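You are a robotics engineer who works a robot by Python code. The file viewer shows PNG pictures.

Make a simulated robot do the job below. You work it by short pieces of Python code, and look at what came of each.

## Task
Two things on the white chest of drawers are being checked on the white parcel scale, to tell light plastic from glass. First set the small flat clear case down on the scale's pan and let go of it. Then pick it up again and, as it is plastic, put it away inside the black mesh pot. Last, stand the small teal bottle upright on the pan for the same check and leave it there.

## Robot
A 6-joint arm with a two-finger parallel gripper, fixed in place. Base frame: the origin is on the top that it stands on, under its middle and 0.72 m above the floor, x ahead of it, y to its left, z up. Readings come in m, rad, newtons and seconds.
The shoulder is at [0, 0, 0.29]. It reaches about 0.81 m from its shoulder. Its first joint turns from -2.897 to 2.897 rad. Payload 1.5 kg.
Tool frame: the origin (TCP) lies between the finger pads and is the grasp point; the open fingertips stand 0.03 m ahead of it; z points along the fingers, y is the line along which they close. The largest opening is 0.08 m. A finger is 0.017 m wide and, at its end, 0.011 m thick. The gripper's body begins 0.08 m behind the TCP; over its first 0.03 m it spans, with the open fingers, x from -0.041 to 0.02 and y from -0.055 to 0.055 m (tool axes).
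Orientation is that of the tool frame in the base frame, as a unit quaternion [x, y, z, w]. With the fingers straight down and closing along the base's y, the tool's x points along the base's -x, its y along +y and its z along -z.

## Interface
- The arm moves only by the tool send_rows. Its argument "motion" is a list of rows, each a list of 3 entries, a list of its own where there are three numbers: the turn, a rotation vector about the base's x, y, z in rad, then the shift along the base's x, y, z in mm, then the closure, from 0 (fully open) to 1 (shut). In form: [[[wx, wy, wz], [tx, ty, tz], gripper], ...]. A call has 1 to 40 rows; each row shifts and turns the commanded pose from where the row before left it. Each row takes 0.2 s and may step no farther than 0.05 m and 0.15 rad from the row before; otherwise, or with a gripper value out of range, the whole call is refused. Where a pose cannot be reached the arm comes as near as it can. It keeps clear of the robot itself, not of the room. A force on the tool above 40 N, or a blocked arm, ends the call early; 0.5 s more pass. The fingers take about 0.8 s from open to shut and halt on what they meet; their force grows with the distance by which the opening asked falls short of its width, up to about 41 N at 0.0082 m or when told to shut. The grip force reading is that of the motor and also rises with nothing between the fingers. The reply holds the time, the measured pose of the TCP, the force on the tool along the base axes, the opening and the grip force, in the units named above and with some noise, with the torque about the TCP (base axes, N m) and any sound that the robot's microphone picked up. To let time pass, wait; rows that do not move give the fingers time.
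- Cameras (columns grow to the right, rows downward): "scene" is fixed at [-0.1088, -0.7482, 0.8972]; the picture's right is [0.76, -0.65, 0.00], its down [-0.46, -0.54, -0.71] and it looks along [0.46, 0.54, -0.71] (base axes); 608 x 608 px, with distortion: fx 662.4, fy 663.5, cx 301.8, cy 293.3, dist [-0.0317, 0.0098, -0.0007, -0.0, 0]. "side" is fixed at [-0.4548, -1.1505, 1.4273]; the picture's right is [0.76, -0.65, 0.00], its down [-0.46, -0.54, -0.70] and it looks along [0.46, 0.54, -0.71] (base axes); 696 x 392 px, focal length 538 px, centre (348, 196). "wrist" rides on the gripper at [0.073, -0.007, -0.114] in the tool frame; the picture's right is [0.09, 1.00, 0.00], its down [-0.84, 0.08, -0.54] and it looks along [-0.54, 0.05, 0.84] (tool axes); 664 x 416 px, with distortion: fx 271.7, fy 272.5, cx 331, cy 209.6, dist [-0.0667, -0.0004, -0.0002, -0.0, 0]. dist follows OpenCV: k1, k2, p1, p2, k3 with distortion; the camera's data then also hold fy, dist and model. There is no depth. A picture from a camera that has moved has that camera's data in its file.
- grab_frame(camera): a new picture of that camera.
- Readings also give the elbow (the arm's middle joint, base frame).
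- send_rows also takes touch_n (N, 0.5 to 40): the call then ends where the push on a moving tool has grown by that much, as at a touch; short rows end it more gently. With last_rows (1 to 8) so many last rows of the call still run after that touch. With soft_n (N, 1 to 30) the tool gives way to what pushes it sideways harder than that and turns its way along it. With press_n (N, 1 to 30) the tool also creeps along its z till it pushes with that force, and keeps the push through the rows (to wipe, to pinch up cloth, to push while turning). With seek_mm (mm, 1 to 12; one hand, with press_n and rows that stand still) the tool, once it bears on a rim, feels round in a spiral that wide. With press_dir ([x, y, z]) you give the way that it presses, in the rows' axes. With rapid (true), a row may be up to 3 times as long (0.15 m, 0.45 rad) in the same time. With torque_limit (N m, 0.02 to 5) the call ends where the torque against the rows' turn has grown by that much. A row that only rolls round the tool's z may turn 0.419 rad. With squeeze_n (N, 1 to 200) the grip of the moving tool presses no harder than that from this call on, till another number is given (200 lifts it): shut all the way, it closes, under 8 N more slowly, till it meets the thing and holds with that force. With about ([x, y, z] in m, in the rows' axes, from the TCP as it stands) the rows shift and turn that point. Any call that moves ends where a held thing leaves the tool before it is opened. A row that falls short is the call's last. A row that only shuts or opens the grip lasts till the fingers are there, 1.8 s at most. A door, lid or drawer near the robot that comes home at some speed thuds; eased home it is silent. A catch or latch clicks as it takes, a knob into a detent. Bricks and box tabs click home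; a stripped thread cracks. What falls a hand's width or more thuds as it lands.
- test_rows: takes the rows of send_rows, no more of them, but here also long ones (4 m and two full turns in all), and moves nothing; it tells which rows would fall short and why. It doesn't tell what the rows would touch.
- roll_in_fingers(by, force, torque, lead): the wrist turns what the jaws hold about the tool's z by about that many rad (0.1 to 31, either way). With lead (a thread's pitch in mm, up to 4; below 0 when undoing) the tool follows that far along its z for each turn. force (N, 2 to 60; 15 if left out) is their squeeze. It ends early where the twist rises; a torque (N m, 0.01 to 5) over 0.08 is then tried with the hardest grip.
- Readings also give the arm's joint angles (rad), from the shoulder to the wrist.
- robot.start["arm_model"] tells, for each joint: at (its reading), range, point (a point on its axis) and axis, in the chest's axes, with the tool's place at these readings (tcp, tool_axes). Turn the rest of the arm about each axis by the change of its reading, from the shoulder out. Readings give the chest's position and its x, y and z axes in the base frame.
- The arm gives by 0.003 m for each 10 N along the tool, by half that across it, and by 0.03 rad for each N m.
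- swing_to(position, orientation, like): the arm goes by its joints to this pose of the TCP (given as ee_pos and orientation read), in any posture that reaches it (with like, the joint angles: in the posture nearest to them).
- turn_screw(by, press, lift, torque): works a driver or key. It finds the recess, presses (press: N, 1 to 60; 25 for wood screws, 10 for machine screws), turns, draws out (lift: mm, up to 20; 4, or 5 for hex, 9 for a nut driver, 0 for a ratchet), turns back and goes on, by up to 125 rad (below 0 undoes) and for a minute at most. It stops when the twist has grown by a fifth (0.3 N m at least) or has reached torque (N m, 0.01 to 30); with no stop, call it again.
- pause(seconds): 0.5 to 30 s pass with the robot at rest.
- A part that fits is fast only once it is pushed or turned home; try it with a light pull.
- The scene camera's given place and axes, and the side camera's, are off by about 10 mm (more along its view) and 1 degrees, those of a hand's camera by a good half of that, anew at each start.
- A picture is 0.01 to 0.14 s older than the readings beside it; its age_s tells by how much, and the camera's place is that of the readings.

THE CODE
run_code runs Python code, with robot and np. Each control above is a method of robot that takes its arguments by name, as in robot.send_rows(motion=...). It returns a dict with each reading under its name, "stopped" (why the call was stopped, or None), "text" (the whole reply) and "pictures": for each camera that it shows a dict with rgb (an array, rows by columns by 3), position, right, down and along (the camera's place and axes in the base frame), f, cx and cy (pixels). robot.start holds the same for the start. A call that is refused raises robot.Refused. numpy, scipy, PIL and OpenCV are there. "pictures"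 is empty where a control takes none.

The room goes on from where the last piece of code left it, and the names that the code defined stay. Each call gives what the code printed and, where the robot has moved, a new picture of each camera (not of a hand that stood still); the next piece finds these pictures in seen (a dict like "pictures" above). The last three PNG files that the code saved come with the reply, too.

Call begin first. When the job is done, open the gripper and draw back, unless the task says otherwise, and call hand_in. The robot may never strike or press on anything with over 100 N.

Request:
begin()

```text
The code runs in /workdir/runs/start0.
time_s: 0.0
ee_pos: [0.2855, -0.0494, 0.4825]
orientation: [0.0, 1.0, -0.001, 0.0]
ft_force: [0.5, 1.1, -0.1]
wrist_torque: [-0.01, 0.04, 0.02]
gripper_width: 0.0799
gripper_force: 0.1
joint angles: [0.171, 0.014, 0.0, 1.232, -0.935, 2.431, -1.103]
elbow: [0.0319, -0.005, 0.5902]
chest position: [0.0004, -0.0005, 0.2899]
chest axes: [[1.0, 0.0004, 0.0], [-0.0004, 1.0, 0.0], [0.0, 0.0, 1.0]]
at 0 s; pictures: scene, wrist, side
```

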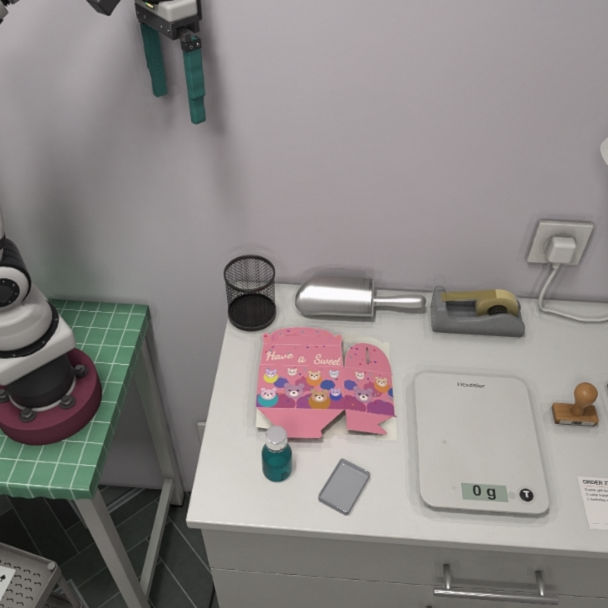

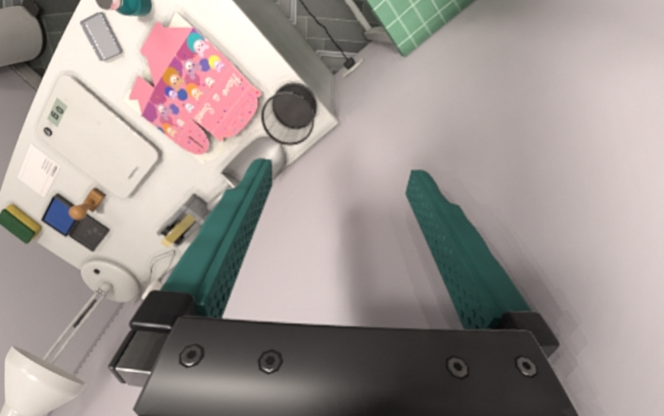

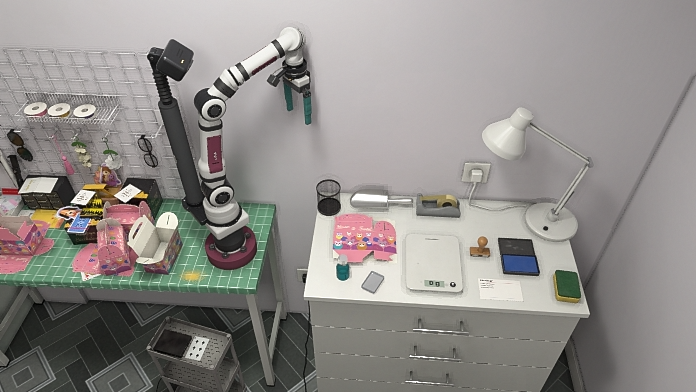

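```python
import cv2, json
from PIL import Image
s=robot.start
for k,v in s.items():
    if k!='pictures': print(k, v)
for n,p in s['pictures'].items():
    print(n,{k:v for k,v in p.items() if k!='rgb'}, p['rgb'].shape)
def crop(p,box,sc,name):
    im=Image.fromarray(p['rgb']).crop(box)
    im=im.resize((im.width*sc,im.height*sc),Image.BICUBIC); im.save(name)
crop(s['pictures']['scene'],(200,240,400,540),4,'a.png')
crop(s['pictures']['scene'],(380,340,608,540),4,'b.png')
crop(s['pictures']['side'],(290,150,600,330),4,'c.png')
```

```text
stopped None
text time_s: 0.0
ee_pos: [0.2855, -0.0494, 0.4825]
orientation: [0.0, 1.0, -0.001, 0.0]
ft_force: [0.5, 1.1, -0.1]
wrist_torque: [-0.01, 0.04, 0.02]
gripper_width: 0.0799
gripper_force: 0.1
joint angles: [0.171, 0.014, 0.0, 1.232, -0.935, 2.431, -1.103]
elbow: [0.0319, -0.005, 0.5902]
chest position: [0.0004, -0.0005, 0.2899]
chest axes: [[1.0, 0.0004, 0.0], [-0.0004, 1.0, 0.0], [0.0, 0.0, 1.0]]
time_s 0.0
ee_pos [0.2855, -0.0494, 0.4825]
orientation [0.0, 1.0, -0.001, 0.0]
ft_force [0.5, 1.1, -0.1]
wrist_torque [-0.01, 0.04, 0.02]
gripper_width 0.0799
gripper_force 0.1
joint angles [0.171, 0.014, 0.0, 1.232, -0.935, 2.431, -1.103]
elbow [0.0319, -0.005, 0.5902]
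chest position [0.0004, -0.0005, 0.2899]
chest axes [[1.0, 0.0004, 0.0], [-0.0004, 1.0, 0.0], [0.0, 0.0, 1.0]]
arm_model {'at': [0.17052, 0.01449, 0.0, 1.23185, -0.9348, 2.43107, -1.10357], 'range': [[-2.86234, 2.86234], [-1.46608, 2.05949], [0.0, 0.0], [0.03491, 2.56563], [-2.86234, 2.86234], [-2.86234, 2.86234], [-3.00197, 3.00197]], 'point': [[0.0, 0.0, -0.1], [0.0, 0.0, 0.0], [0.0013, -0.0002, 0.09], [0.0338, -0.0058, 0.2996], [0.1081, -0.0186, 0.3566], [0.286, -0.0492, 0.4173], [0.286, -0.0494, 0.3473]], 'axis': [[0.0, 0.0, -1.0], [0.1696, 0.9855, 0.0], [0.0, 0.0, 0.0], [0.1696, 0.9855, 0.0], [0.9341, -0.1608, 0.3188], [0.7733, 0.3888, -0.5008], [0.0002, -0.0022, -1.0]], 'slides': [False, False, False, False, False, False, False], 'tcp': [0.286, -0.0497, 0.1923], 'tool_axes': [[-1.0, 0.0002, -0.0002], [0.0002, 1.0, -0.0022], [0.0002, -0.0022, -1.0]]}
scene {'position': array([-0.1088, -0.7482,  0.8972]), 'right': array([ 0.7609, -0.6489,  0.    ]), 'down': array([-0.4601, -0.5395, -0.7052]), 'along': array([ 0.4576,  0.5366, -0.709 ]), 'f': 662.4, 'cx': 301.8, 'cy': 293.3, 'fy': 663.5, 'dist': array([-0.0317,  0.0098, -0.0007, -0.    ,  0.    ]), 'model': 'radial', 'age_s': 0.038} (608, 608, 3)
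wrist {'position': array([ 0.2116, -0.0565,  0.5983]), 'right': array([-0.0909,  0.9958, -0.0014]), 'down': array([0.8362, 0.0771, 0.543 ]), 'along': array([ 0.5409,  0.0482, -0.8398]), 'f': 271.7, 'cx': 331.0, 'cy': 209.6, 'fy': 272.5, 'dist': array([-0.0667, -0.0004, -0.0002, -0.    ,  0.    ]), 'model': 'radial', 'age_s': 0.047} (416, 664, 3)
side {'position': array([-0.4548, -1.1505,  1.4273]), 'right': array([ 0.7595, -0.6506,  0.    ]), 'down': array([-0.4615, -0.5387, -0.7048]), 'along': array([ 0.4585,  0.5353, -0.7094]), 'f': 538.5, 'cx': 348.0, 'cy': 196.0, 'age_s': 0.042} (392, 696, 3)
at 0 s; pictures: a.png, b.png, c.png
```

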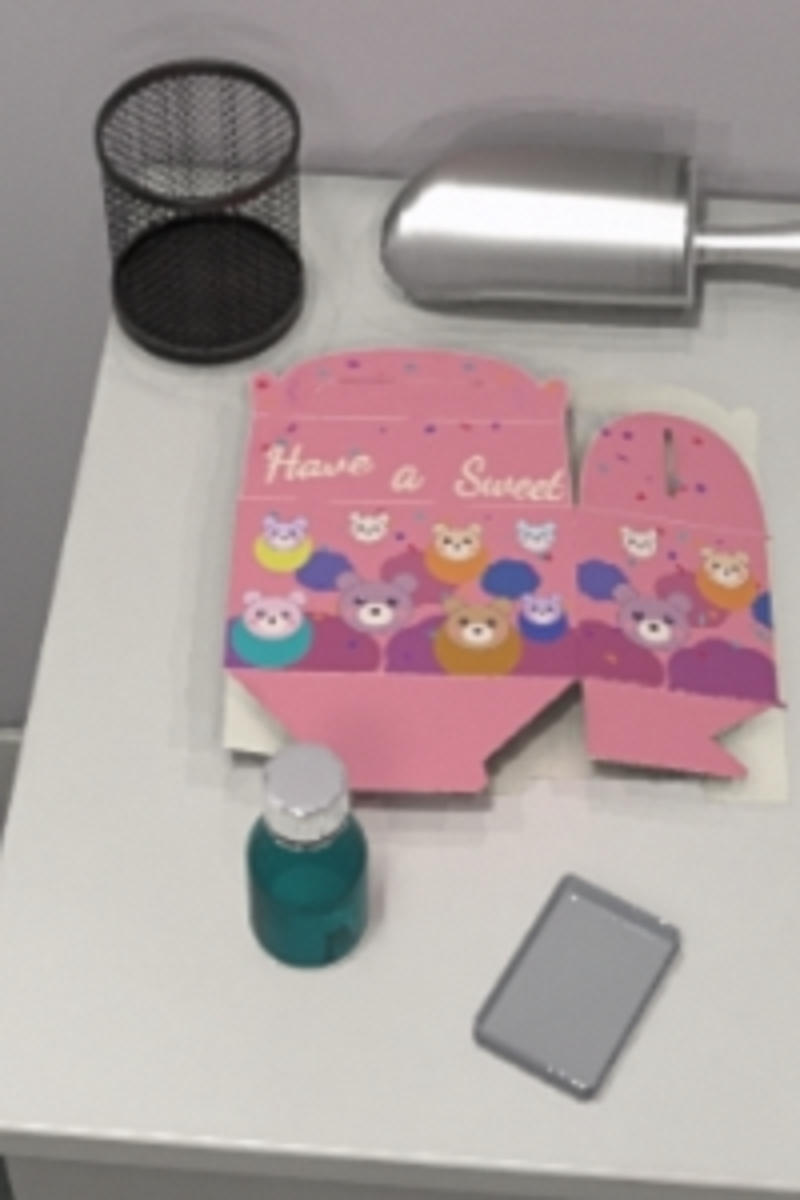

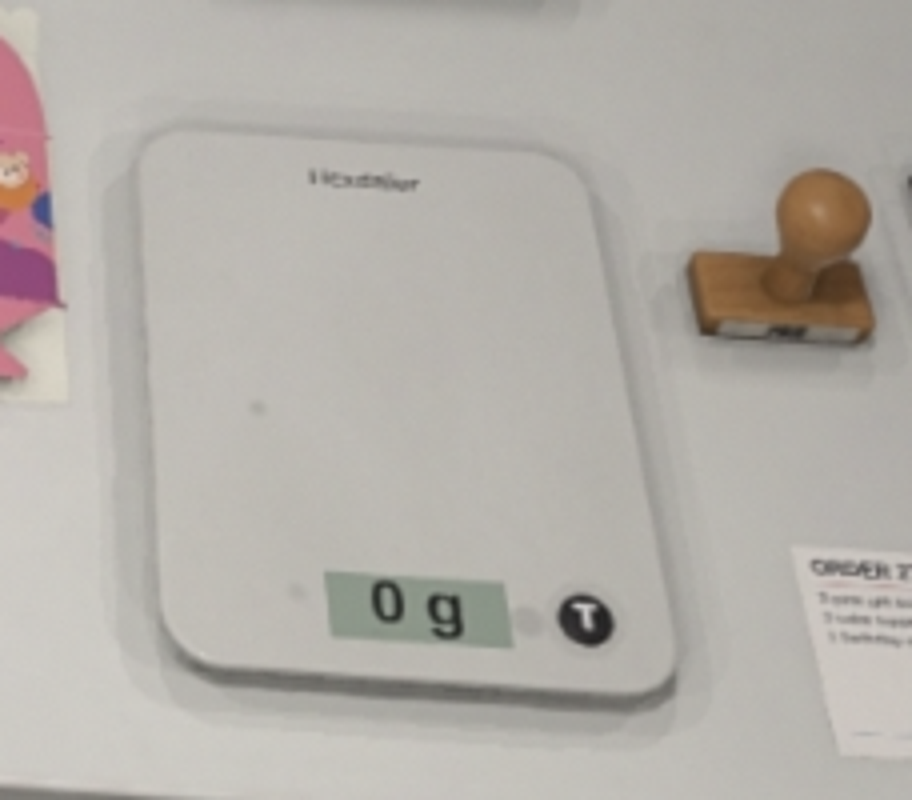

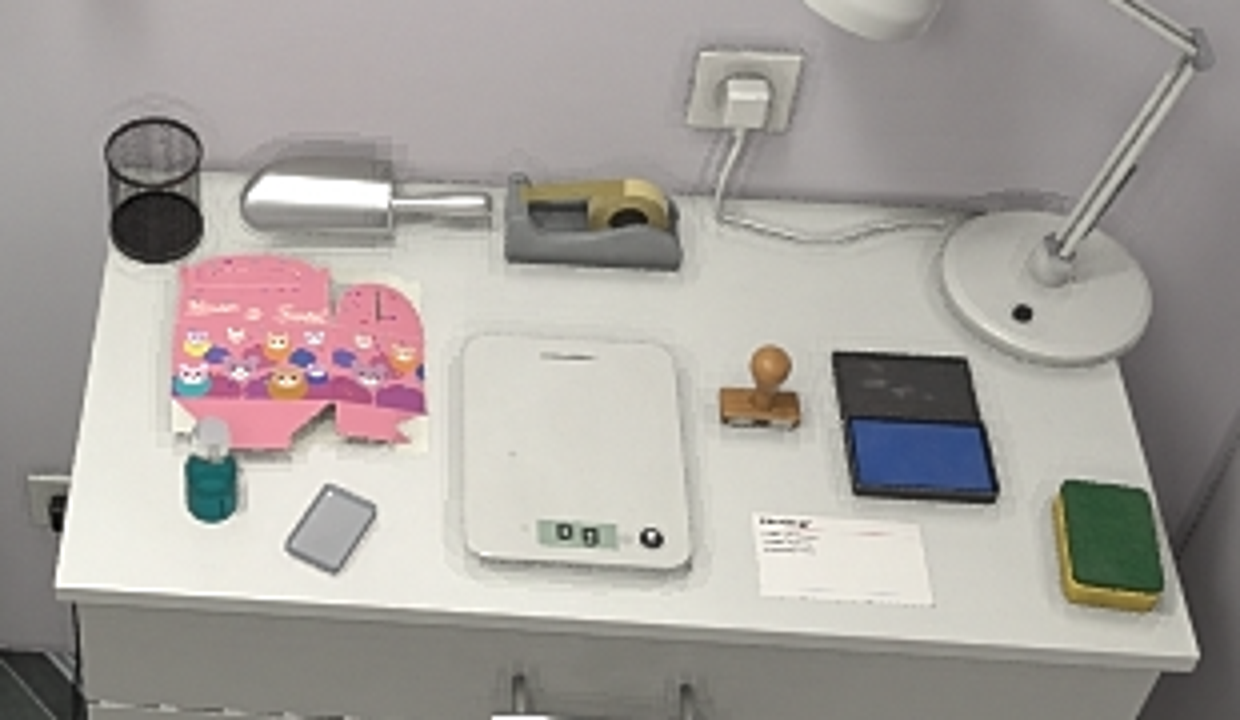

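```python
from scipy.spatial.transform import Rotation as R
def Kd(p):
    K=np.array([[p['f'],0,p['cx']],[0,p.get('fy',p['f']),p['cy']],[0,0,1.]])
    return K,np.array(p.get('dist',np.zeros(5)),float)
def ray(p,u,v):
    K,d=Kd(p)
    x,y=cv2.undistortPointsIter(np.array([[[u,v]]],float),K,d,None,None,(3,100,1e-9))[0,0]
    r=x*np.array(p['right'])+y*np.array(p['down'])+np.array(p['along'])
    return np.array(p['position']),r/np.linalg.norm(r)
def onz(p,u,v,z):
    o,r=ray(p,u,v); return o+r*(z-o[2])/r[2]
def proj(p,X):
    K,d=Kd(p); X=np.atleast_2d(X)-p['position']
    C=np.stack([X@p['right'],X@p['down'],X@p['along']],1)
    return cv2.projectPoints(C,np.zeros(3),np.zeros(3),K,d)[0][:,0]
def tri(obs):
    A=np.zeros((3,3));b=np.zeros(3);rs=[]
    for p,u,v in obs:
        o,r=ray(p,u,v);M=np.eye(3)-np.outer(r,r);A+=M;b+=M@o;rs.append((o,M))
    X=np.linalg.solve(A,b)
    return X,[round(np.linalg.norm(M@(X-o))*1000,1) for o,M in rs]
np.set_printoptions(precision=4,suppress=True)
S0=s['pictures']['scene'];W0=s['pictures']['wrist'];D0=s['pictures']['side']
print('case',tri([(S0,344.5,486),(W0,101,36)]))
print('T',tri([(S0,526.5,495),(W0,48,132)]))
print('pot bottom',tri([(S0,252,311),(W0,294,105)]))
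print('pot top',tri([(S0,249.5,273.5),(W0,288,119)]))
print('stamp',tri([(S0,586,394),(W0,77,213)]))
print('corner',tri([(S0,227,283),(W0,337,121)]))
crop(W0,(0,0,350,260),4,'a.png')
```

```text
case (array([ 0.2256, -0.4488,  0.084 ]), [np.float64(2.9), np.float64(2.9)])
T (array([ 0.3992, -0.618 ,  0.0909]), [np.float64(4.6), np.float64(4.6)])
pot bottom (array([ 0.3224, -0.1141,  0.0889]), [np.float64(0.2), np.float64(0.2)])
pot top (array([ 0.3249, -0.113 ,  0.1736]), [np.float64(1.0), np.float64(1.0)])
stamp (array([ 0.5669, -0.5851,  0.1325]), [np.float64(4.2), np.float64(4.2)])
corner (array([ 0.3378, -0.0318,  0.0875]), [np.float64(6.9), np.float64(6.9)])
at 0 s; pictures: a.png
```

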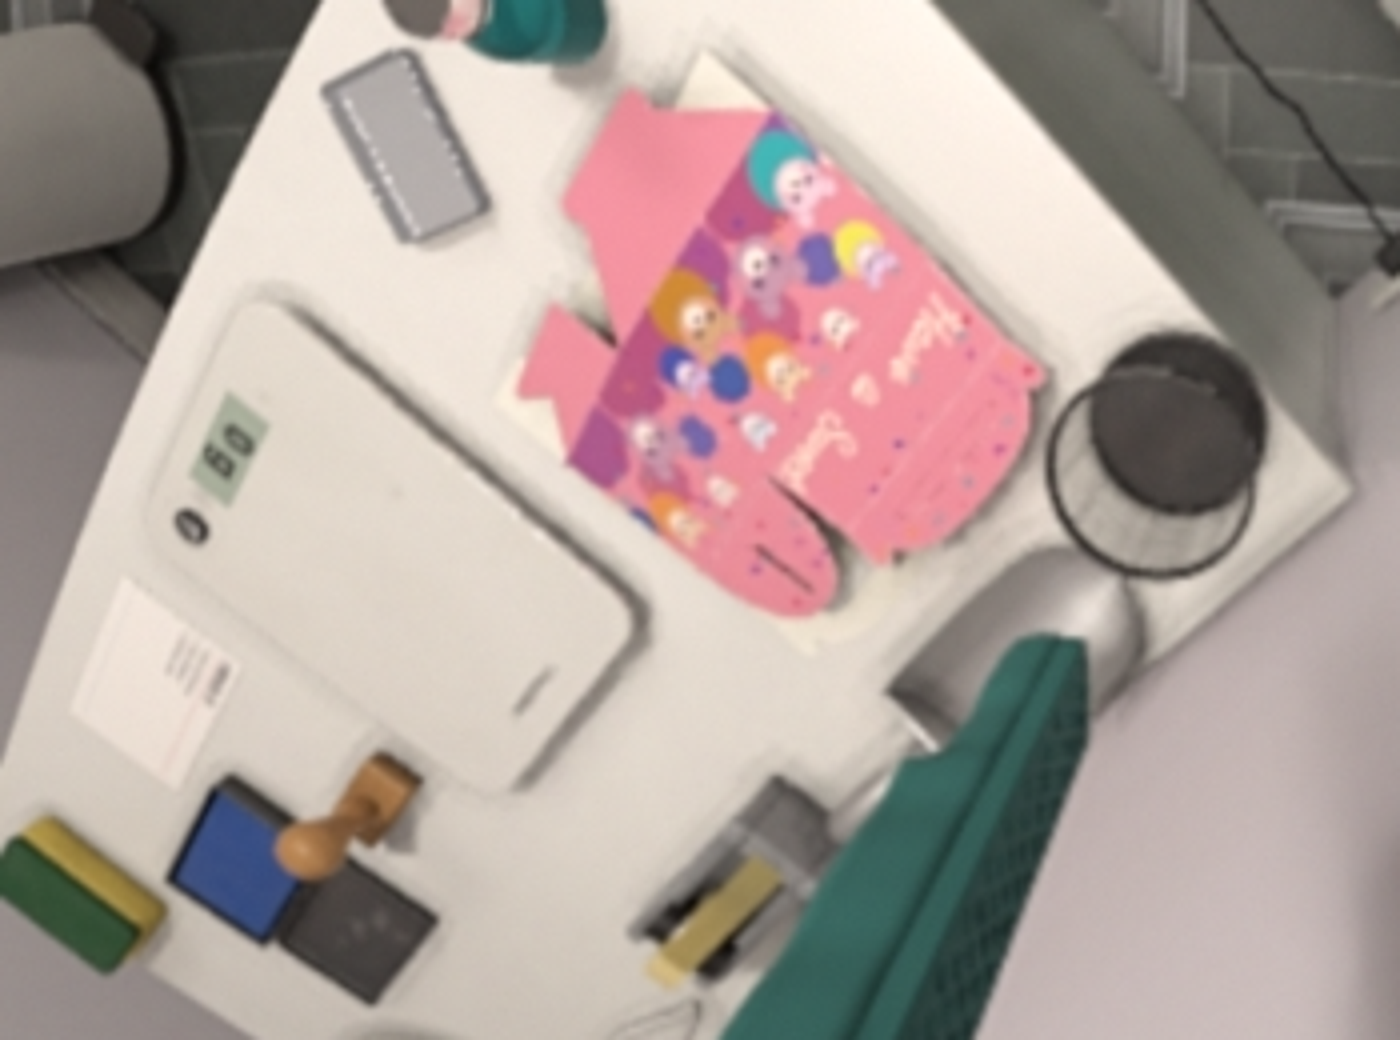

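```python
z=0.08
for n,(u,v) in dict(bl=(227,283),br=(606,309),fl=(187,521),fr=(606,552)).items(): print(n,onz(S0,u,v,z))
for n,(u,v) in dict(bl=(290+120/4,150+172/4),fl=(290+57/4,150+590/4),fr=(290+1196/4,150+657/4),b2=(290+940/4,150+207/4)).items(): print('side',n,onz(D0,u,v,z))
for (u,v) in [(568,872),(684,930),(588,1100),(472,1035)]: print('case',onz(S0,200+u/4,240+v/4,0.085))
for (u,v) in [(135,128),(590,150),(680,695),(160,665)]: print('scale',onz(S0,380+u/4,340+v/4,0.095))
print('bottle',onz(S0,200+310/4,240+920/4,0.08))
print(s['arm_model'])
```

```text
bl [ 0.3346 -0.0244  0.08  ]
br [ 0.7898 -0.4963  0.08  ]
fl [ 0.0339 -0.3505  0.08  ]
fr [ 0.4122 -0.7296  0.08  ]
side bl [ 0.3503 -0.0579  0.08  ]
side fl [ 0.0408 -0.3721  0.08  ]
side fr [ 0.632  -0.9543  0.08  ]
side b2 [ 0.8667 -0.5572  0.08  ]
case [ 0.2488 -0.415   0.085 ]
case [ 0.2636 -0.4572  0.085 ]
case [ 0.1964 -0.481   0.085 ]
case [ 0.1828 -0.4393  0.085 ]
scale [ 0.4292 -0.3812  0.095 ]
scale [ 0.5532 -0.5014  0.095 ]
scale [ 0.3926 -0.6542  0.095 ]
scale [ 0.2729 -0.5372  0.095 ]
bottle [ 0.1705 -0.369   0.08  ]
{'at': [0.17052, 0.01449, 0.0, 1.23185, -0.9348, 2.43107, -1.10357], 'range': [[-2.86234, 2.86234], [-1.46608, 2.05949], [0.0, 0.0], [0.03491, 2.56563], [-2.86234, 2.86234], [-2.86234, 2.86234], [-3.00197, 3.00197]], 'point': [[0.0, 0.0, -0.1], [0.0, 0.0, 0.0], [0.0013, -0.0002, 0.09], [0.0338, -0.0058, 0.2996], [0.1081, -0.0186, 0.3566], [0.286, -0.0492, 0.4173], [0.286, -0.0494, 0.3473]], 'axis': [[0.0, 0.0, -1.0], [0.1696, 0.9855, 0.0], [0.0, 0.0, 0.0], [0.1696, 0.9855, 0.0], [0.9341, -0.1608, 0.3188], [0.7733, 0.3888, -0.5008], [0.0002, -0.0022, -1.0]], 'slides': [False, False, False, False, False, False, False], 'tcp': [0.286, -0.0497, 0.1923], 'tool_axes': [[-1.0, 0.0002, -0.0002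], [0.0002, 1.0, -0.0022], [0.0002, -0.0022, -1.0]]}
at 0 s; pictures: none, as the robot has not moved
```

```python
from scipy.optimize import least_squares
am=s['arm_model']; q0=np.array(am['at']); PT=np.array(am['point']); AX=np.array(am['axis']); RG=np.array(am['range'])
CH=np.array([0,0,0.29])
def fk(q,full=False):
    Rm=np.eye(3);t=np.zeros(3);pts=[]
    for i in range(7):
        pts.append(Rm@PT[i]+t+CH)
        if i==2: continue
        Ri=R.from_rotvec(AX[i]/np.linalg.norm(AX[i])*(q[i]-q0[i])).as_matrix()
        ti=PT[i]-Ri@PT[i]
        t=Rm@ti+t;Rm=Rm@Ri
    p=Rm@np.array(am['tcp'])+t+CH; Ro=Rm@np.array(am['tool_axes']).T
    return (p,Ro,np.array(pts)) if full else (p,Ro)
idx=[0,1,3,4,5,6]
def ik(p,Ro,qs):
    def f(x):
        q=np.zeros(7);q[idx]=x;pp,RR=fk(q)
        return np.r_[pp-p,0.2*R.from_matrix(RR@Ro.T).as_rotvec()]
    r=least_squares(f,np.clip(np.array(qs)[idx],RG[idx,0]+1e-3,RG[idx,1]-1e-3),bounds=(RG[idx,0],RG[idx,1]))
    q=np.zeros(7);q[idx]=r.x
    return q,np.linalg.norm(r.fun)
def ikall(p,Ro,n=20):
    out=[];rng=np.random.default_rng(0)
    for k in range(n):
        qs=rng.uniform(RG[:,0],RG[:,1]+1e-9); qs[0]=-np.arctan2(p[1],p[0]);qs[1]=.6;qs[3]=1
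        q,e=ik(p,Ro,qs)
        if e<1e-3 and not any(np.abs(q-o).max()<.05 for o in out): out.append(q)
    return out
def ori(az,th):
    # camera side (tool x) toward azimuth az; th>0: tips lean toward az (camera on top)
    a=np.array([np.cos(np.radians(az)),np.sin(np.radians(az)),0]);up=np.array([0,0,1.]);t=np.radians(th)
    z=np.sin(t)*a-np.cos(t)*up;x=np.cos(t)*a+np.sin(t)*up
    return np.stack([x,np.cross(z,x),z],1)
for n,p,Ro in [('start',[.2855,-.0494,.4825],ori(180,0)),('case',[.19,-.46,.11],ori(20,50)),('case2',[.25,-.44,.11],ori(200,50)),('scale',[.39,-.46,.125],ori(-50,55)),('pot',[.32,-.115,.21],ori(225,-10)),('pot2',[.32,-.115,.21],ori(225,-30)),('pot3',[.32,-.115,.21],ori(-90,-20)),('pot4',[.32,-.115,.21],ori(-45,0)),('bottle',[.17,-.37,.14],ori(-50,45)),('bottle s',[.41,-.5,.16],ori(-50,45))]:
    print(n)
    for q in ikall(np.array(p),Ro,12): print('  ',q, fk(q,True)[2][3], fk(q,True)[2][5])
crop(D0,(130,10,350,280),4,'a.png')
```

```text
start
   [ 0.1714  0.0134  0.      1.2324 -0.9343  2.4334 -1.1057] [ 0.0335 -0.0058  0.5896] [ 0.2855 -0.0494  0.7075]
   [ 0.1715  0.0135  0.      1.2321 -2.2073 -2.4335 -2.3787] [ 0.0335 -0.0058  0.5896] [ 0.2856 -0.0494  0.7075]
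case
   [1.5169 1.0895 0.     1.1401 0.3679 1.6147 0.4052] [ 0.0151 -0.2794  0.4024] [ 0.028  -0.5189  0.2546]
   [ 1.517   1.0898  0.      1.1396 -1.8107 -1.6148 -1.7731] [ 0.0151 -0.2795  0.4023] [ 0.028  -0.519   0.2546]
case2
   [ 0.7465  1.2749  0.      0.7437 -1.3931  1.9647 -1.574 ] [ 0.2171 -0.2008  0.3488] [ 0.412  -0.381   0.2546]
scale
pot
   [ 0.4538  0.1878  0.      2.0413 -0.0534  1.0128 -1.6469] [ 0.0768 -0.0374  0.5792] [ 0.2924 -0.1426  0.4316]
pot2
   [ 0.6802  0.1951  0.      2.1467  0.4316  1.0222 -2.2224] [ 0.0681 -0.0551  0.5786] [ 0.2405 -0.1945  0.4049]
   [ 0.6804  0.1953  0.      2.1465 -2.1633 -1.0223  1.4662] [ 0.0681 -0.0551  0.5785] [ 0.2405 -0.1946  0.4049]
pot3
   [ 0.5402  0.3437  0.      1.858  -0.054   1.353  -2.66  ] [ 0.1109 -0.0665  0.5624] [ 0.3201 -0.1919  0.4215]
   [ 0.5403  0.3439  0.      1.8577 -2.432  -1.353   1.2454] [ 0.1109 -0.0665  0.5624] [ 0.3201 -0.192   0.4214]
pot4
   [ 0.3449  0.2247  0.      1.9764 -0.2979  1.1014 -2.9991] [ 0.0904 -0.0325  0.5758] [ 0.32   -0.1149  0.435 ]
   [ 0.3449  0.2249  0.      1.976  -2.8436 -1.1015  0.7385] [ 0.0905 -0.0325  0.5758] [ 0.32  -0.115  0.435]
bottle
   [1.3042 0.3904 0.     2.4361 2.3427 0.5946 0.1152] [ 0.0374 -0.1369  0.5561] [ 0.0677 -0.2481  0.2991]
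   [ 1.3044  0.3905  0.      2.4364 -0.4948 -0.5948 -2.7223] [ 0.0374 -0.1369  0.5561] [ 0.0677 -0.248   0.299 ]
bottle s
   [0.8883 0.8552 0.     1.364  0.0497 0.1589 3.002 ] [ 0.1553 -0.191   0.4643] [ 0.3075 -0.3782  0.319 ]
at 0 s; pictures: a.png
```

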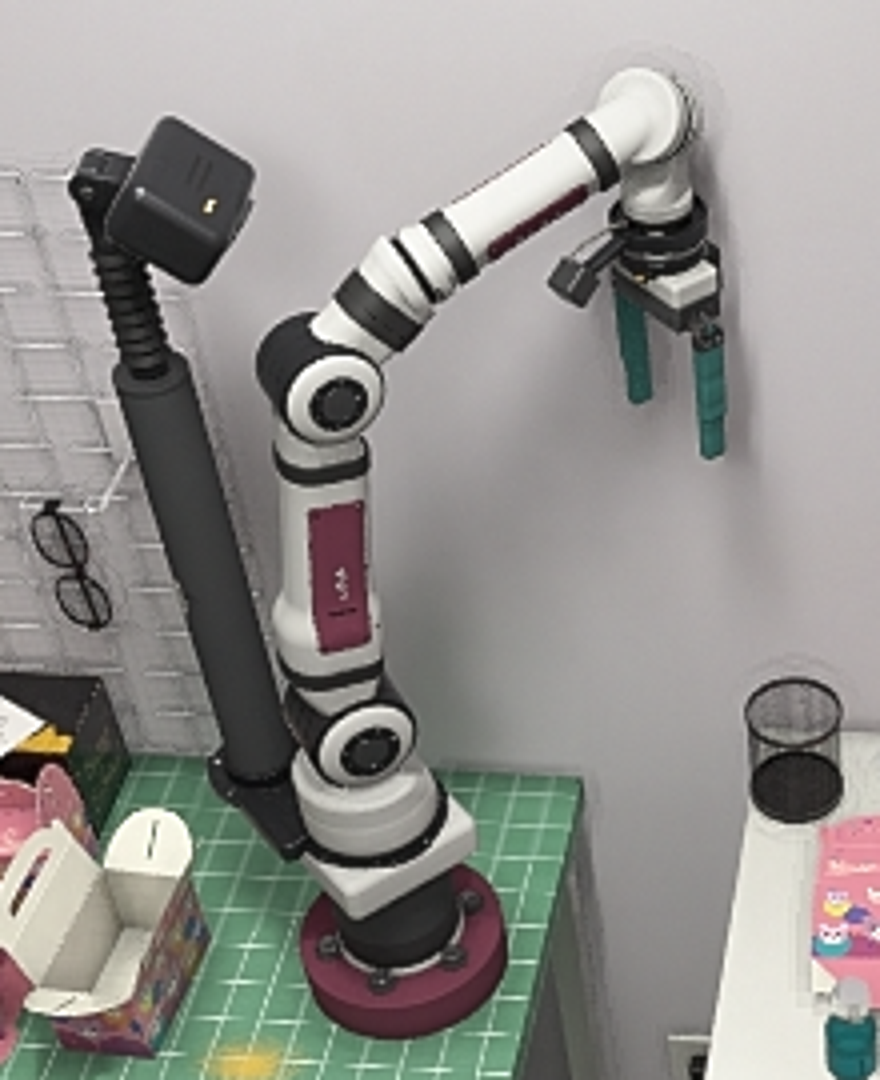

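```python
st=dict(s); GR=0.0; views=[]
def pose(r=None):
    r=r or st
    return np.array(r['ee_pos']),R.from_quat(r['orientation']).as_matrix()
CP,CR=np.array([0.2855,-0.0494,0.4825]),ori(180,0)
def rows_to(p0,R0,p,Ro,g,step=0.03,astep=0.1):
    d=np.array(p)-p0; w=R.from_matrix(Ro@R0.T).as_rotvec()
    n=max(1,int(np.ceil(max(np.linalg.norm(d)/step,np.linalg.norm(w)/astep))))
    return [[(w/n).tolist(),(d/n*1000).tolist(),g] for _ in range(n)]
def show(r):
    print({k:r.get(k) for k in ['stopped','time_s','ee_pos','orientation','ft_force','gripper_width','gripper_force','joint angles']})
    extra=[l for l in r['text'].split('\n') if l.split(':')[0] not in ('time_s','ee_pos','orientation','ft_force','wrist_torque','gripper_width','gripper_force','joint angles','elbow','chest position','chest axes')]
    if extra: print(extra)
def go(p,Ro=None,g=None,step=0.03,astep=0.1,still=0,**kw):
    global st,CP,CR,GR
    if g is not None: GR=g
    if Ro is None: Ro=CR
    rows=rows_to(CP,CR,p,Ro,GR,step,astep)+[[[0,0,0],[0,0,0],GR]]*still
    for i in range(0,len(rows),40):
        st=robot.send_rows(motion=rows[i:i+40],**kw)
        if st['stopped']: break
    pm,Rm=pose()
    if st['stopped']: CP,CR=pm,Rm
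    else: CP,CR=np.array(p,float),Ro
    show(st); print('  err mm',(pm-np.array(p))*1000,'rot deg',np.degrees(R.from_matrix(Rm@Ro.T).as_rotvec()))
    return st
def chk(way,q=None):
    # way: list of (p,R); prints the model's joint path
    q=np.array(st['joint angles']) if q is None else q; p0,R0=CP,CR; allrows=[]
    for p,Ro in way:
        rows=rows_to(p0,R0,p,Ro,GR,0.03,0.1); allrows+=rows_to(p0,R0,p,Ro,GR,0.3,0.6)
        pp,RR=p0.copy(),R0.copy(); mj=0;me=0;m6=9;mw=9
        for w,d,_ in rows:
            pp=pp+np.array(d)/1000;RR=R.from_rotvec(w).as_matrix()@RR
            q2,e=ik(pp,RR,q);mj=max(mj,np.abs(q2-q).max());me=max(me,e);q=q2;m6=min(m6,abs(q[5]))
            P=fk(q,True)[2];mw=min(mw,min((0.305-P[i][0]-P[i][1])*.707 for i in (3,5,6)))
        print(np.array(p),'q',q.round(2),'maxstep %.2f err %.4f min|q6| %.2f wall %.3f'%(mj,me,m6,mw))
        p0,R0=np.array(p,float),Ro
    print(robot.test_rows(motion=allrows)['text'][:600])
    return q
def snap(cam='wrist'):
    r=robot.grab_frame(camera=cam); p=r['pictures'][cam]
    if cam=='wrist':
        p=dict(p); p['tcp'],p['Rt']=pose(r) if 'ee_pos' in r else pose(); views.append(p)
    return p
W0=dict(W0);W0['tcp'],W0['Rt']=pose(s);views.append(W0)
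chk([([.26,-.16,.40],ori(180,0)),([.27,-.17,.30],ori(180,0))])
go([.26,-.16,.40],ori(180,0)); snap()
go([.27,-.17,.30],ori(180,0)); v=snap()
print({k:x for k,x in v.items() if k!='rgb'})
```

```text
[ 0.26 -0.16  0.4 ] q [ 0.55 -0.01  0.    1.57 -0.63  1.93 -1.18] maxstep 0.12 err 0.0000 min|q6| 1.93 wall 0.068
[ 0.27 -0.17  0.3 ] q [ 0.56  0.05  0.    1.85 -0.42  1.47 -0.99] maxstep 0.12 err 0.0000 min|q6| 1.47 wall 0.145
every row is in reach
{'stopped': None, 'time_s': 1.5, 'ee_pos': [0.2609, -0.1599, 0.398], 'orientation': [0.0, 1.0, 0.001, 0.0], 'ft_force': [0.2, -0.2, -0.6], 'gripper_width': 0.0799, 'gripper_force': 0.0, 'joint angles': [0.552, -0.01, 0.0, 1.569, -0.623, 1.929, -1.176]}
["joints allow a turn about the tool's z of: [4.189, -1.745]"]
  err mm [ 0.9  0.1 -2. ] rot deg [ 0.1146 -0.      0.    ]
{'stopped': None, 'time_s': 2.8, 'ee_pos': [0.2718, -0.1688, 0.2978], 'orientation': [0.0, 1.0, 0.0, -0.001], 'ft_force': [0.7, 0.0, 0.6], 'gripper_width': 0.0799, 'gripper_force': 0.1, 'joint angles': [0.559, 0.054, 0.0, 1.855, -0.422, 1.461, -0.979]}
["joints allow a turn about the tool's z of: [3.84, -1.92]"]
  err mm [ 1.8  1.2 -2.2] rot deg [0.     0.1146 0.    ]
{'position': array([ 0.1994, -0.1772,  0.4131]), 'right': array([-0.0909,  0.9959, -0.0007]), 'down': array([0.8371, 0.0768, 0.5416]), 'along': array([ 0.5394,  0.0486, -0.8407]), 'f': 271.7, 'cx': 331.0, 'cy': 209.6, 'fy': 272.5, 'dist': array([-0.0667, -0.0004, -0.0002, -0.    ,  0.    ]), 'model': 'radial', 'age_s': 0.026, 'tcp': array([ 0.2718, -0.1688,  0.2978]), 'Rt': array([[-1.   ,  0.   , -0.002],
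       [ 0.   ,  1.   ,  0.   ],
       [ 0.002,  0.   , -1.   ]])}
at 3 s; pictures: scene, wrist, side
```

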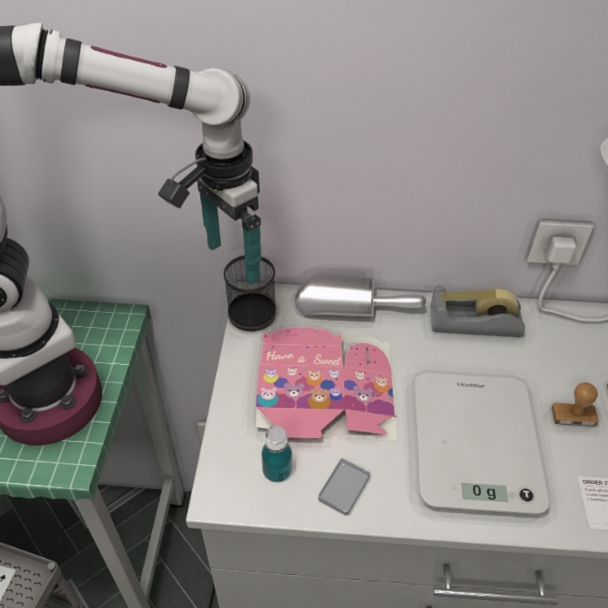

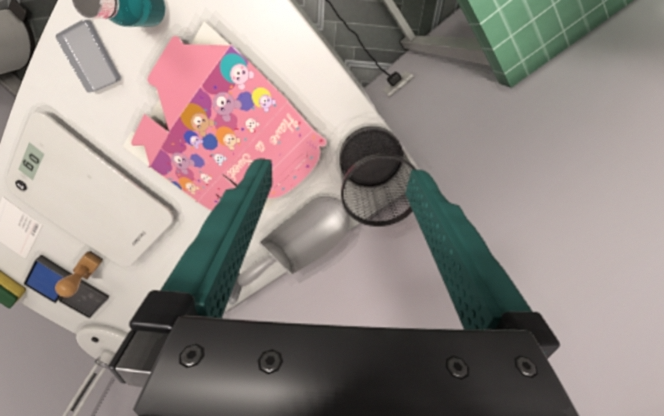

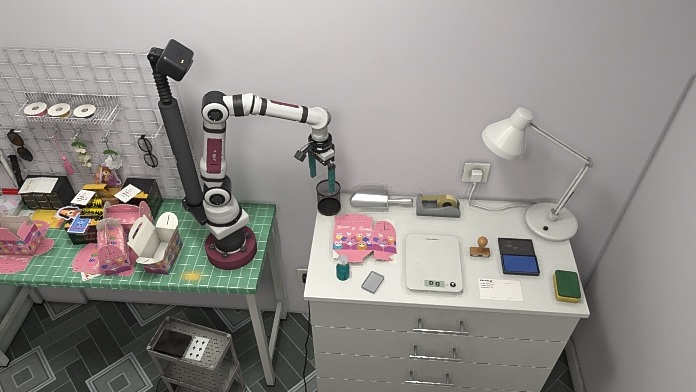

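```python
way=[([.30,-.145,.25],ori(225,0)),([.31,-.20,.25],ori(260,10)),([.255,-.125,.25],ori(180,5))]
chk(way)
for i,(p,Ro) in enumerate(way):
    go(p,Ro,still=2); v=snap(); crop(v,(182,0,482,260),4,'v%d.png'%i)
```

```text
[ 0.3   -0.145  0.25 ] q [ 0.45  0.14  0.    1.92 -0.35  1.26 -1.59] maxstep 0.08 err 0.0000 min|q6| 1.26 wall 0.106
[ 0.31 -0.2   0.25] q [ 0.47  0.22  0.    1.84 -0.53  1.22 -2.11] maxstep 0.08 err 0.0000 min|q6| 1.22 wall 0.104
[ 0.255 -0.125  0.25 ] q [ 0.43  0.05  0.    2.05 -0.41  1.33 -0.78] maxstep 0.10 err 0.0000 min|q6| 1.24 wall 0.101
every row is in reach
{'stopped': None, 'time_s': 5.0, 'ee_pos': [0.2999, -0.1455, 0.2502], 'orientation': [-0.384, 0.923, -0.001, -0.001], 'ft_force': [-0.4, -0.2, -0.5], 'gripper_width': 0.0799, 'gripper_force': 0.1, 'joint angles': [0.449, 0.145, 0.0, 1.923, -0.356, 1.264, -1.587]}
['mean force: [0.39, 0.63, -0.02]', "joints allow a turn about the tool's z of: [4.538, -1.396]"]
  err mm [-0.1 -0.5  0.2] rot deg [-0.1498  0.062   0.178 ]
{'stopped': None, 'time_s': 6.9, 'ee_pos': [0.3104, -0.2008, 0.2518], 'orientation': [-0.642, 0.762, -0.057, -0.066], 'ft_force': [-0.7, 0.5, 0.5], 'gripper_width': 0.0799, 'gripper_force': 0.1, 'joint angles': [0.473, 0.218, 0.0, 1.838, -0.531, 1.223, -2.114]}
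['mean force: [-0.03, -0.33, 0.31]', "joints allow a turn about the tool's z of: [5.061, -0.873]"]
  err mm [ 0.4 -0.8  1.8] rot deg [-0.0239 -0.1193  0.2402]
{'stopped': None, 'time_s': 10.1, 'ee_pos': [0.2554, -0.1241, 0.2501], 'orientation': [0.0, 0.999, -0.003, -0.042], 'ft_force': [-0.7, -0.5, -0.2], 'gripper_width': 0.0799, 'gripper_force': 0.1, 'joint angles': [0.424, 0.045, 0.0, 2.051, -0.415, 1.323, -0.773]}
['mean force: [-0.2, 0.2, 0.01]', "joints allow a turn about the tool's z of: [3.665, -2.094]"]
  err mm [0.4 0.9 0.1] rot deg [-0.3435 -0.1852  0.015 ]
at 10 s; pictures: scene, wrist, side, v0.png, v1.png, v2.png
```

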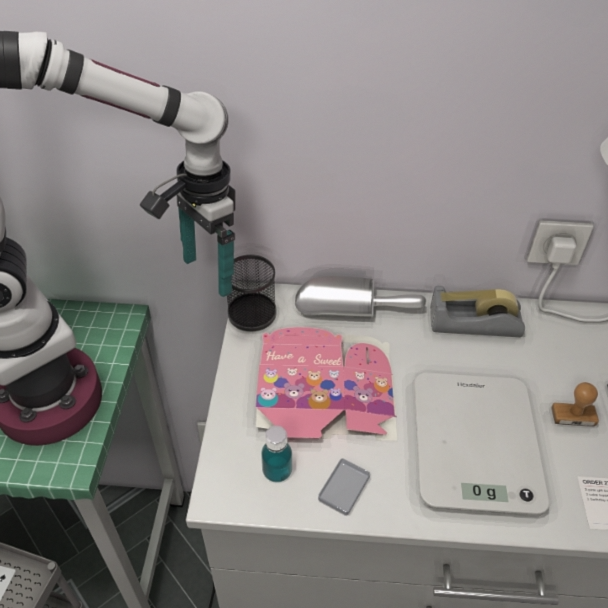

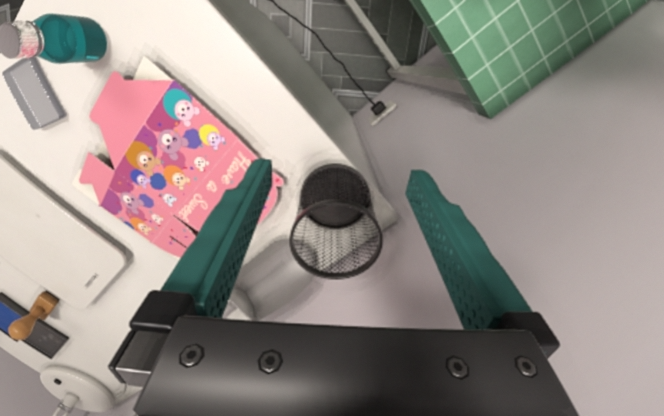

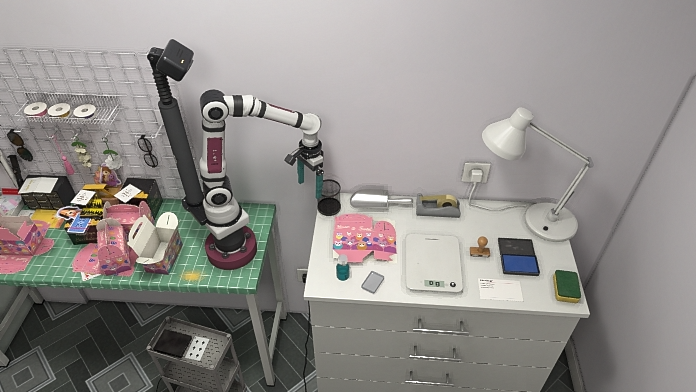

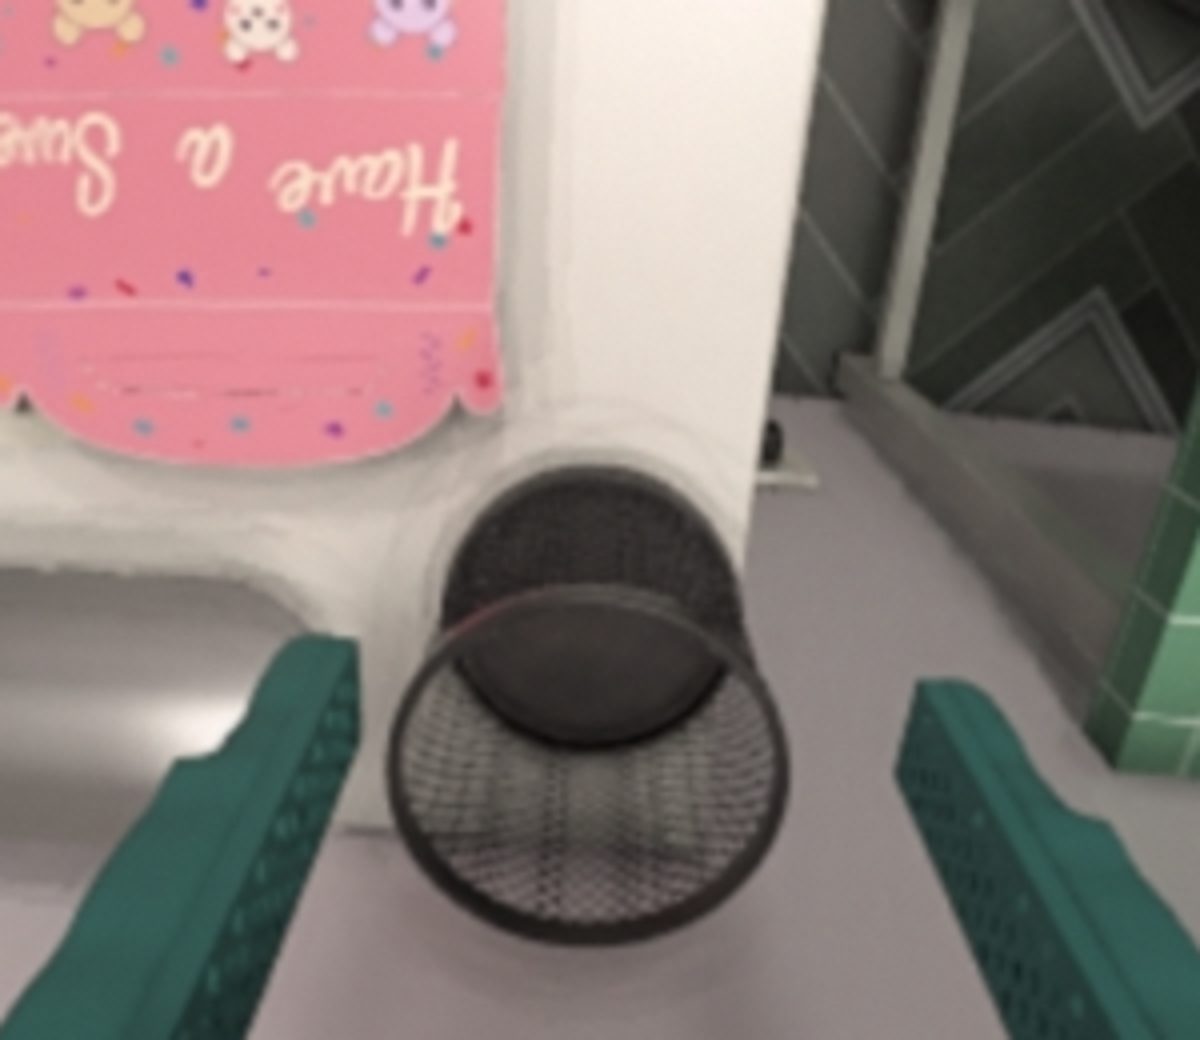

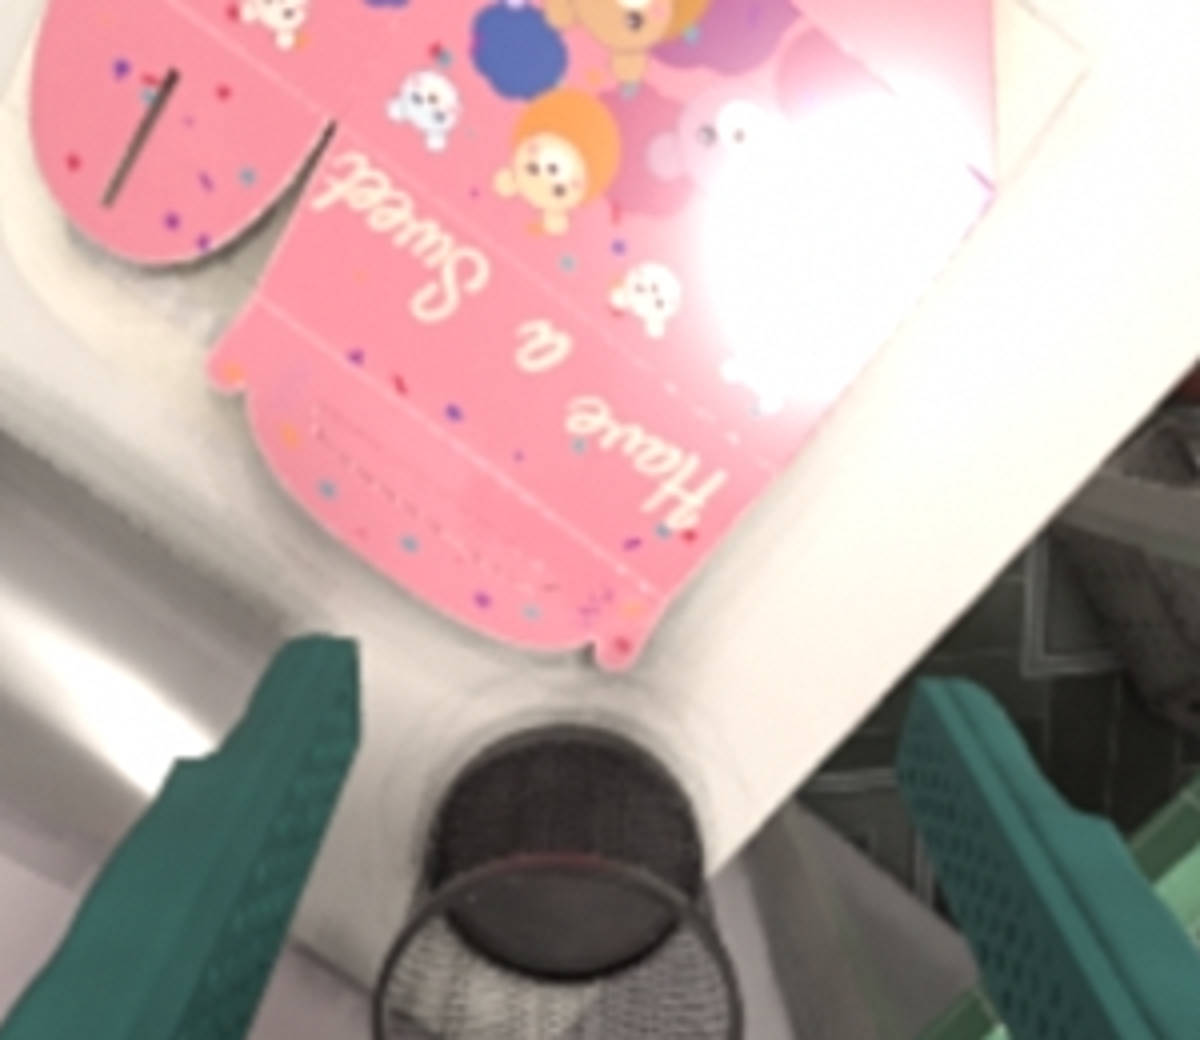

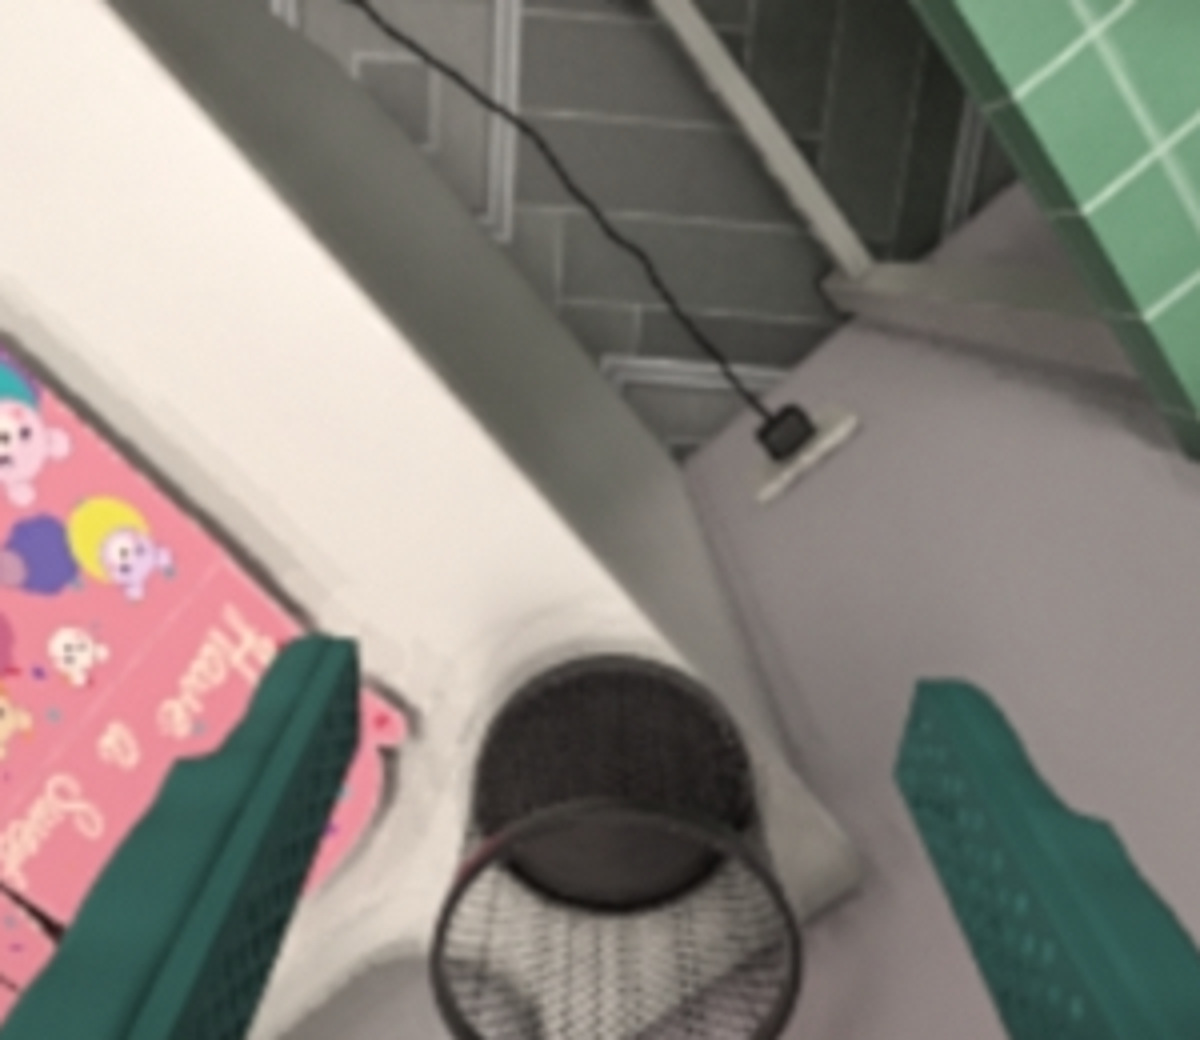

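```python
way=[([.29,-.27,.25],ori(180,0)),([.25,-.40,.25],ori(180,0)),([.27,-.36,.25],ori(120,0)),([.25,-.37,.24],ori(70,20)),([.24,-.36,.24],ori(20,30)),([.19,-.46,.21],ori(20,45))]
chk(way)
for i,(p,Ro) in enumerate(way):
    go(p,Ro,still=2); v=snap()
print(len(views))
Image.fromarray(np.vstack([np.hstack([views[6+2*j]['rgb'],views[7+2*j]['rgb']]) for j in range(3)])).save('a.png')
```

```text
[ 0.29 -0.27  0.25] q [ 0.75  0.34  0.    1.65 -0.38  1.35 -1.13] maxstep 0.10 err 0.0000 min|q6| 1.32 wall 0.128
[ 0.25 -0.4   0.25] q [ 1.01  0.6   0.    1.24 -0.45  1.55 -1.47] maxstep 0.11 err 0.0000 min|q6| 1.38 wall 0.219
[ 0.27 -0.36  0.25] q [ 0.93  0.52  0.    1.38 -0.43  1.48 -0.31] maxstep 0.11 err 0.0000 min|q6| 1.48 wall 0.240
[ 0.25 -0.37  0.24] q [ 1.1   0.71  0.    1.14 -0.34  1.87  0.18] maxstep 0.06 err 0.0000 min|q6| 1.53 wall 0.244
[ 0.24 -0.36  0.24] q [1.25 0.46 0.   1.61 0.2  1.35 0.9 ] maxstep 0.08 err 0.0000 min|q6| 1.35 wall 0.286
[ 0.19 -0.46  0.21] q [1.49 0.87 0.   1.13 0.22 1.74 0.54] maxstep 0.16 err 0.0000 min|q6| 1.43 wall 0.308
every row is in reach
{'stopped': None, 'time_s': 11.6, 'ee_pos': [0.2905, -0.2697, 0.2515], 'orientation': [0.002, 1.0, 0.001, 0.0], 'ft_force': [-0.3, 0.1, 0.7], 'gripper_width': 0.0799, 'gripper_force': 0.1, 'joint angles': [0.752, 0.342, 0.0, 1.649, -0.386, 1.361, -1.133]}
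['mean force: [0.42, -0.72, 0.04]', "joints allow a turn about the tool's z of: [4.014, -1.745]"]
  err mm [0.5 0.3 1.5] rot deg [ 0.1146 -0.     -0.2292]
{'stopped': None, 'time_s': 13.1, 'ee_pos': [0.2492, -0.3998, 0.2503], 'orientation': [0.002, 1.0, 0.0, 0.0], 'ft_force': [0.6, 0.0, -0.7], 'gripper_width': 0.0799, 'gripper_force': 0.1, 'joint angles': [1.012, 0.597, 0.0, 1.246, -0.454, 1.546, -1.464]}
['mean force: [-0.16, -0.96, 0.42]', "joints allow a turn about the tool's z of: [4.363, -1.396]"]
  err mm [-0.8  0.2  0.3] rot deg [ 0.      0.     -0.2292]
{'stopped': None, 'time_s': 15.9, 'ee_pos': [0.2717, -0.3606, 0.2503], 'orientation': [0.5, 0.866, -0.002, -0.001], 'ft_force': [-0.1, 0.5, 0.4], 'gripper_width': 0.0799, 'gripper_force': 0.1, 'joint angles': [0.923, 0.525, 0.0, 1.365, -0.435, 1.487, -0.307]}
['mean force: [0.26, 0.21, 0.23]', "joints allow a turn about the tool's z of: [3.316, -2.618]"]
  err mm [ 1.7 -0.6  0.3] rot deg [-0.1412  0.2138 -0.0015]
{'stopped': None, 'time_s': 18.4, 'ee_pos': [0.2513, -0.3697, 0.2405], 'orientation': [0.806, 0.566, 0.141, -0.101], 'ft_force': [-0.4, 0.5, -1.1], 'gripper_width': 0.0799, 'gripper_force': 0.1, 'joint angles': [1.101, 0.714, 0.0, 1.126, -0.351, 1.878, 0.178]}
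['mean force: [0.51, -0.11, -0.05]', "joints allow a turn about the tool's z of: [2.793, -3.142]"]
  err mm [1.3 0.3 0.5] rot deg [0.0384 0.1811 0.1879]
{'stopped': None, 'time_s': 20.8, 'ee_pos': [0.2409, -0.3608, 0.2409], 'orientation': [0.951, 0.168, 0.254, -0.045], 'ft_force': [0.4, 0.3, 0.3], 'gripper_width': 0.0799, 'gripper_force': 0.1, 'joint angles': [1.244, 0.468, 0.0, 1.606, 0.192, 1.361, 0.899]}
['mean force: [-0.18, 0.34, -0.23]', "joints allow a turn about the tool's z of: [2.094, -3.84]"]
  err mm [ 0.9 -0.8  0.9] rot deg [-0.0174  0.0891  0.0404]
{'stopped': None, 'time_s': 22.1, 'ee_pos': [0.1886, -0.4625, 0.2088], 'orientation': [0.909, 0.162, 0.376, -0.07], 'ft_force': [0.2, 0.6, -0.2], 'gripper_width': 0.0799, 'gripper_force': 0.1, 'joint angles': [1.491, 0.89, 0.0, 1.105, 0.209, 1.758, 0.545]}
['mean force: [-0.23, -1.09, -0.02]', "joints allow a turn about the tool's z of: [2.443, -3.491]"]
  err mm [-1.4 -2.5 -1.2] rot deg [0.2927 0.1076 0.3392]
12
at 22 s; pictures: scene, wrist, side, a.png
```

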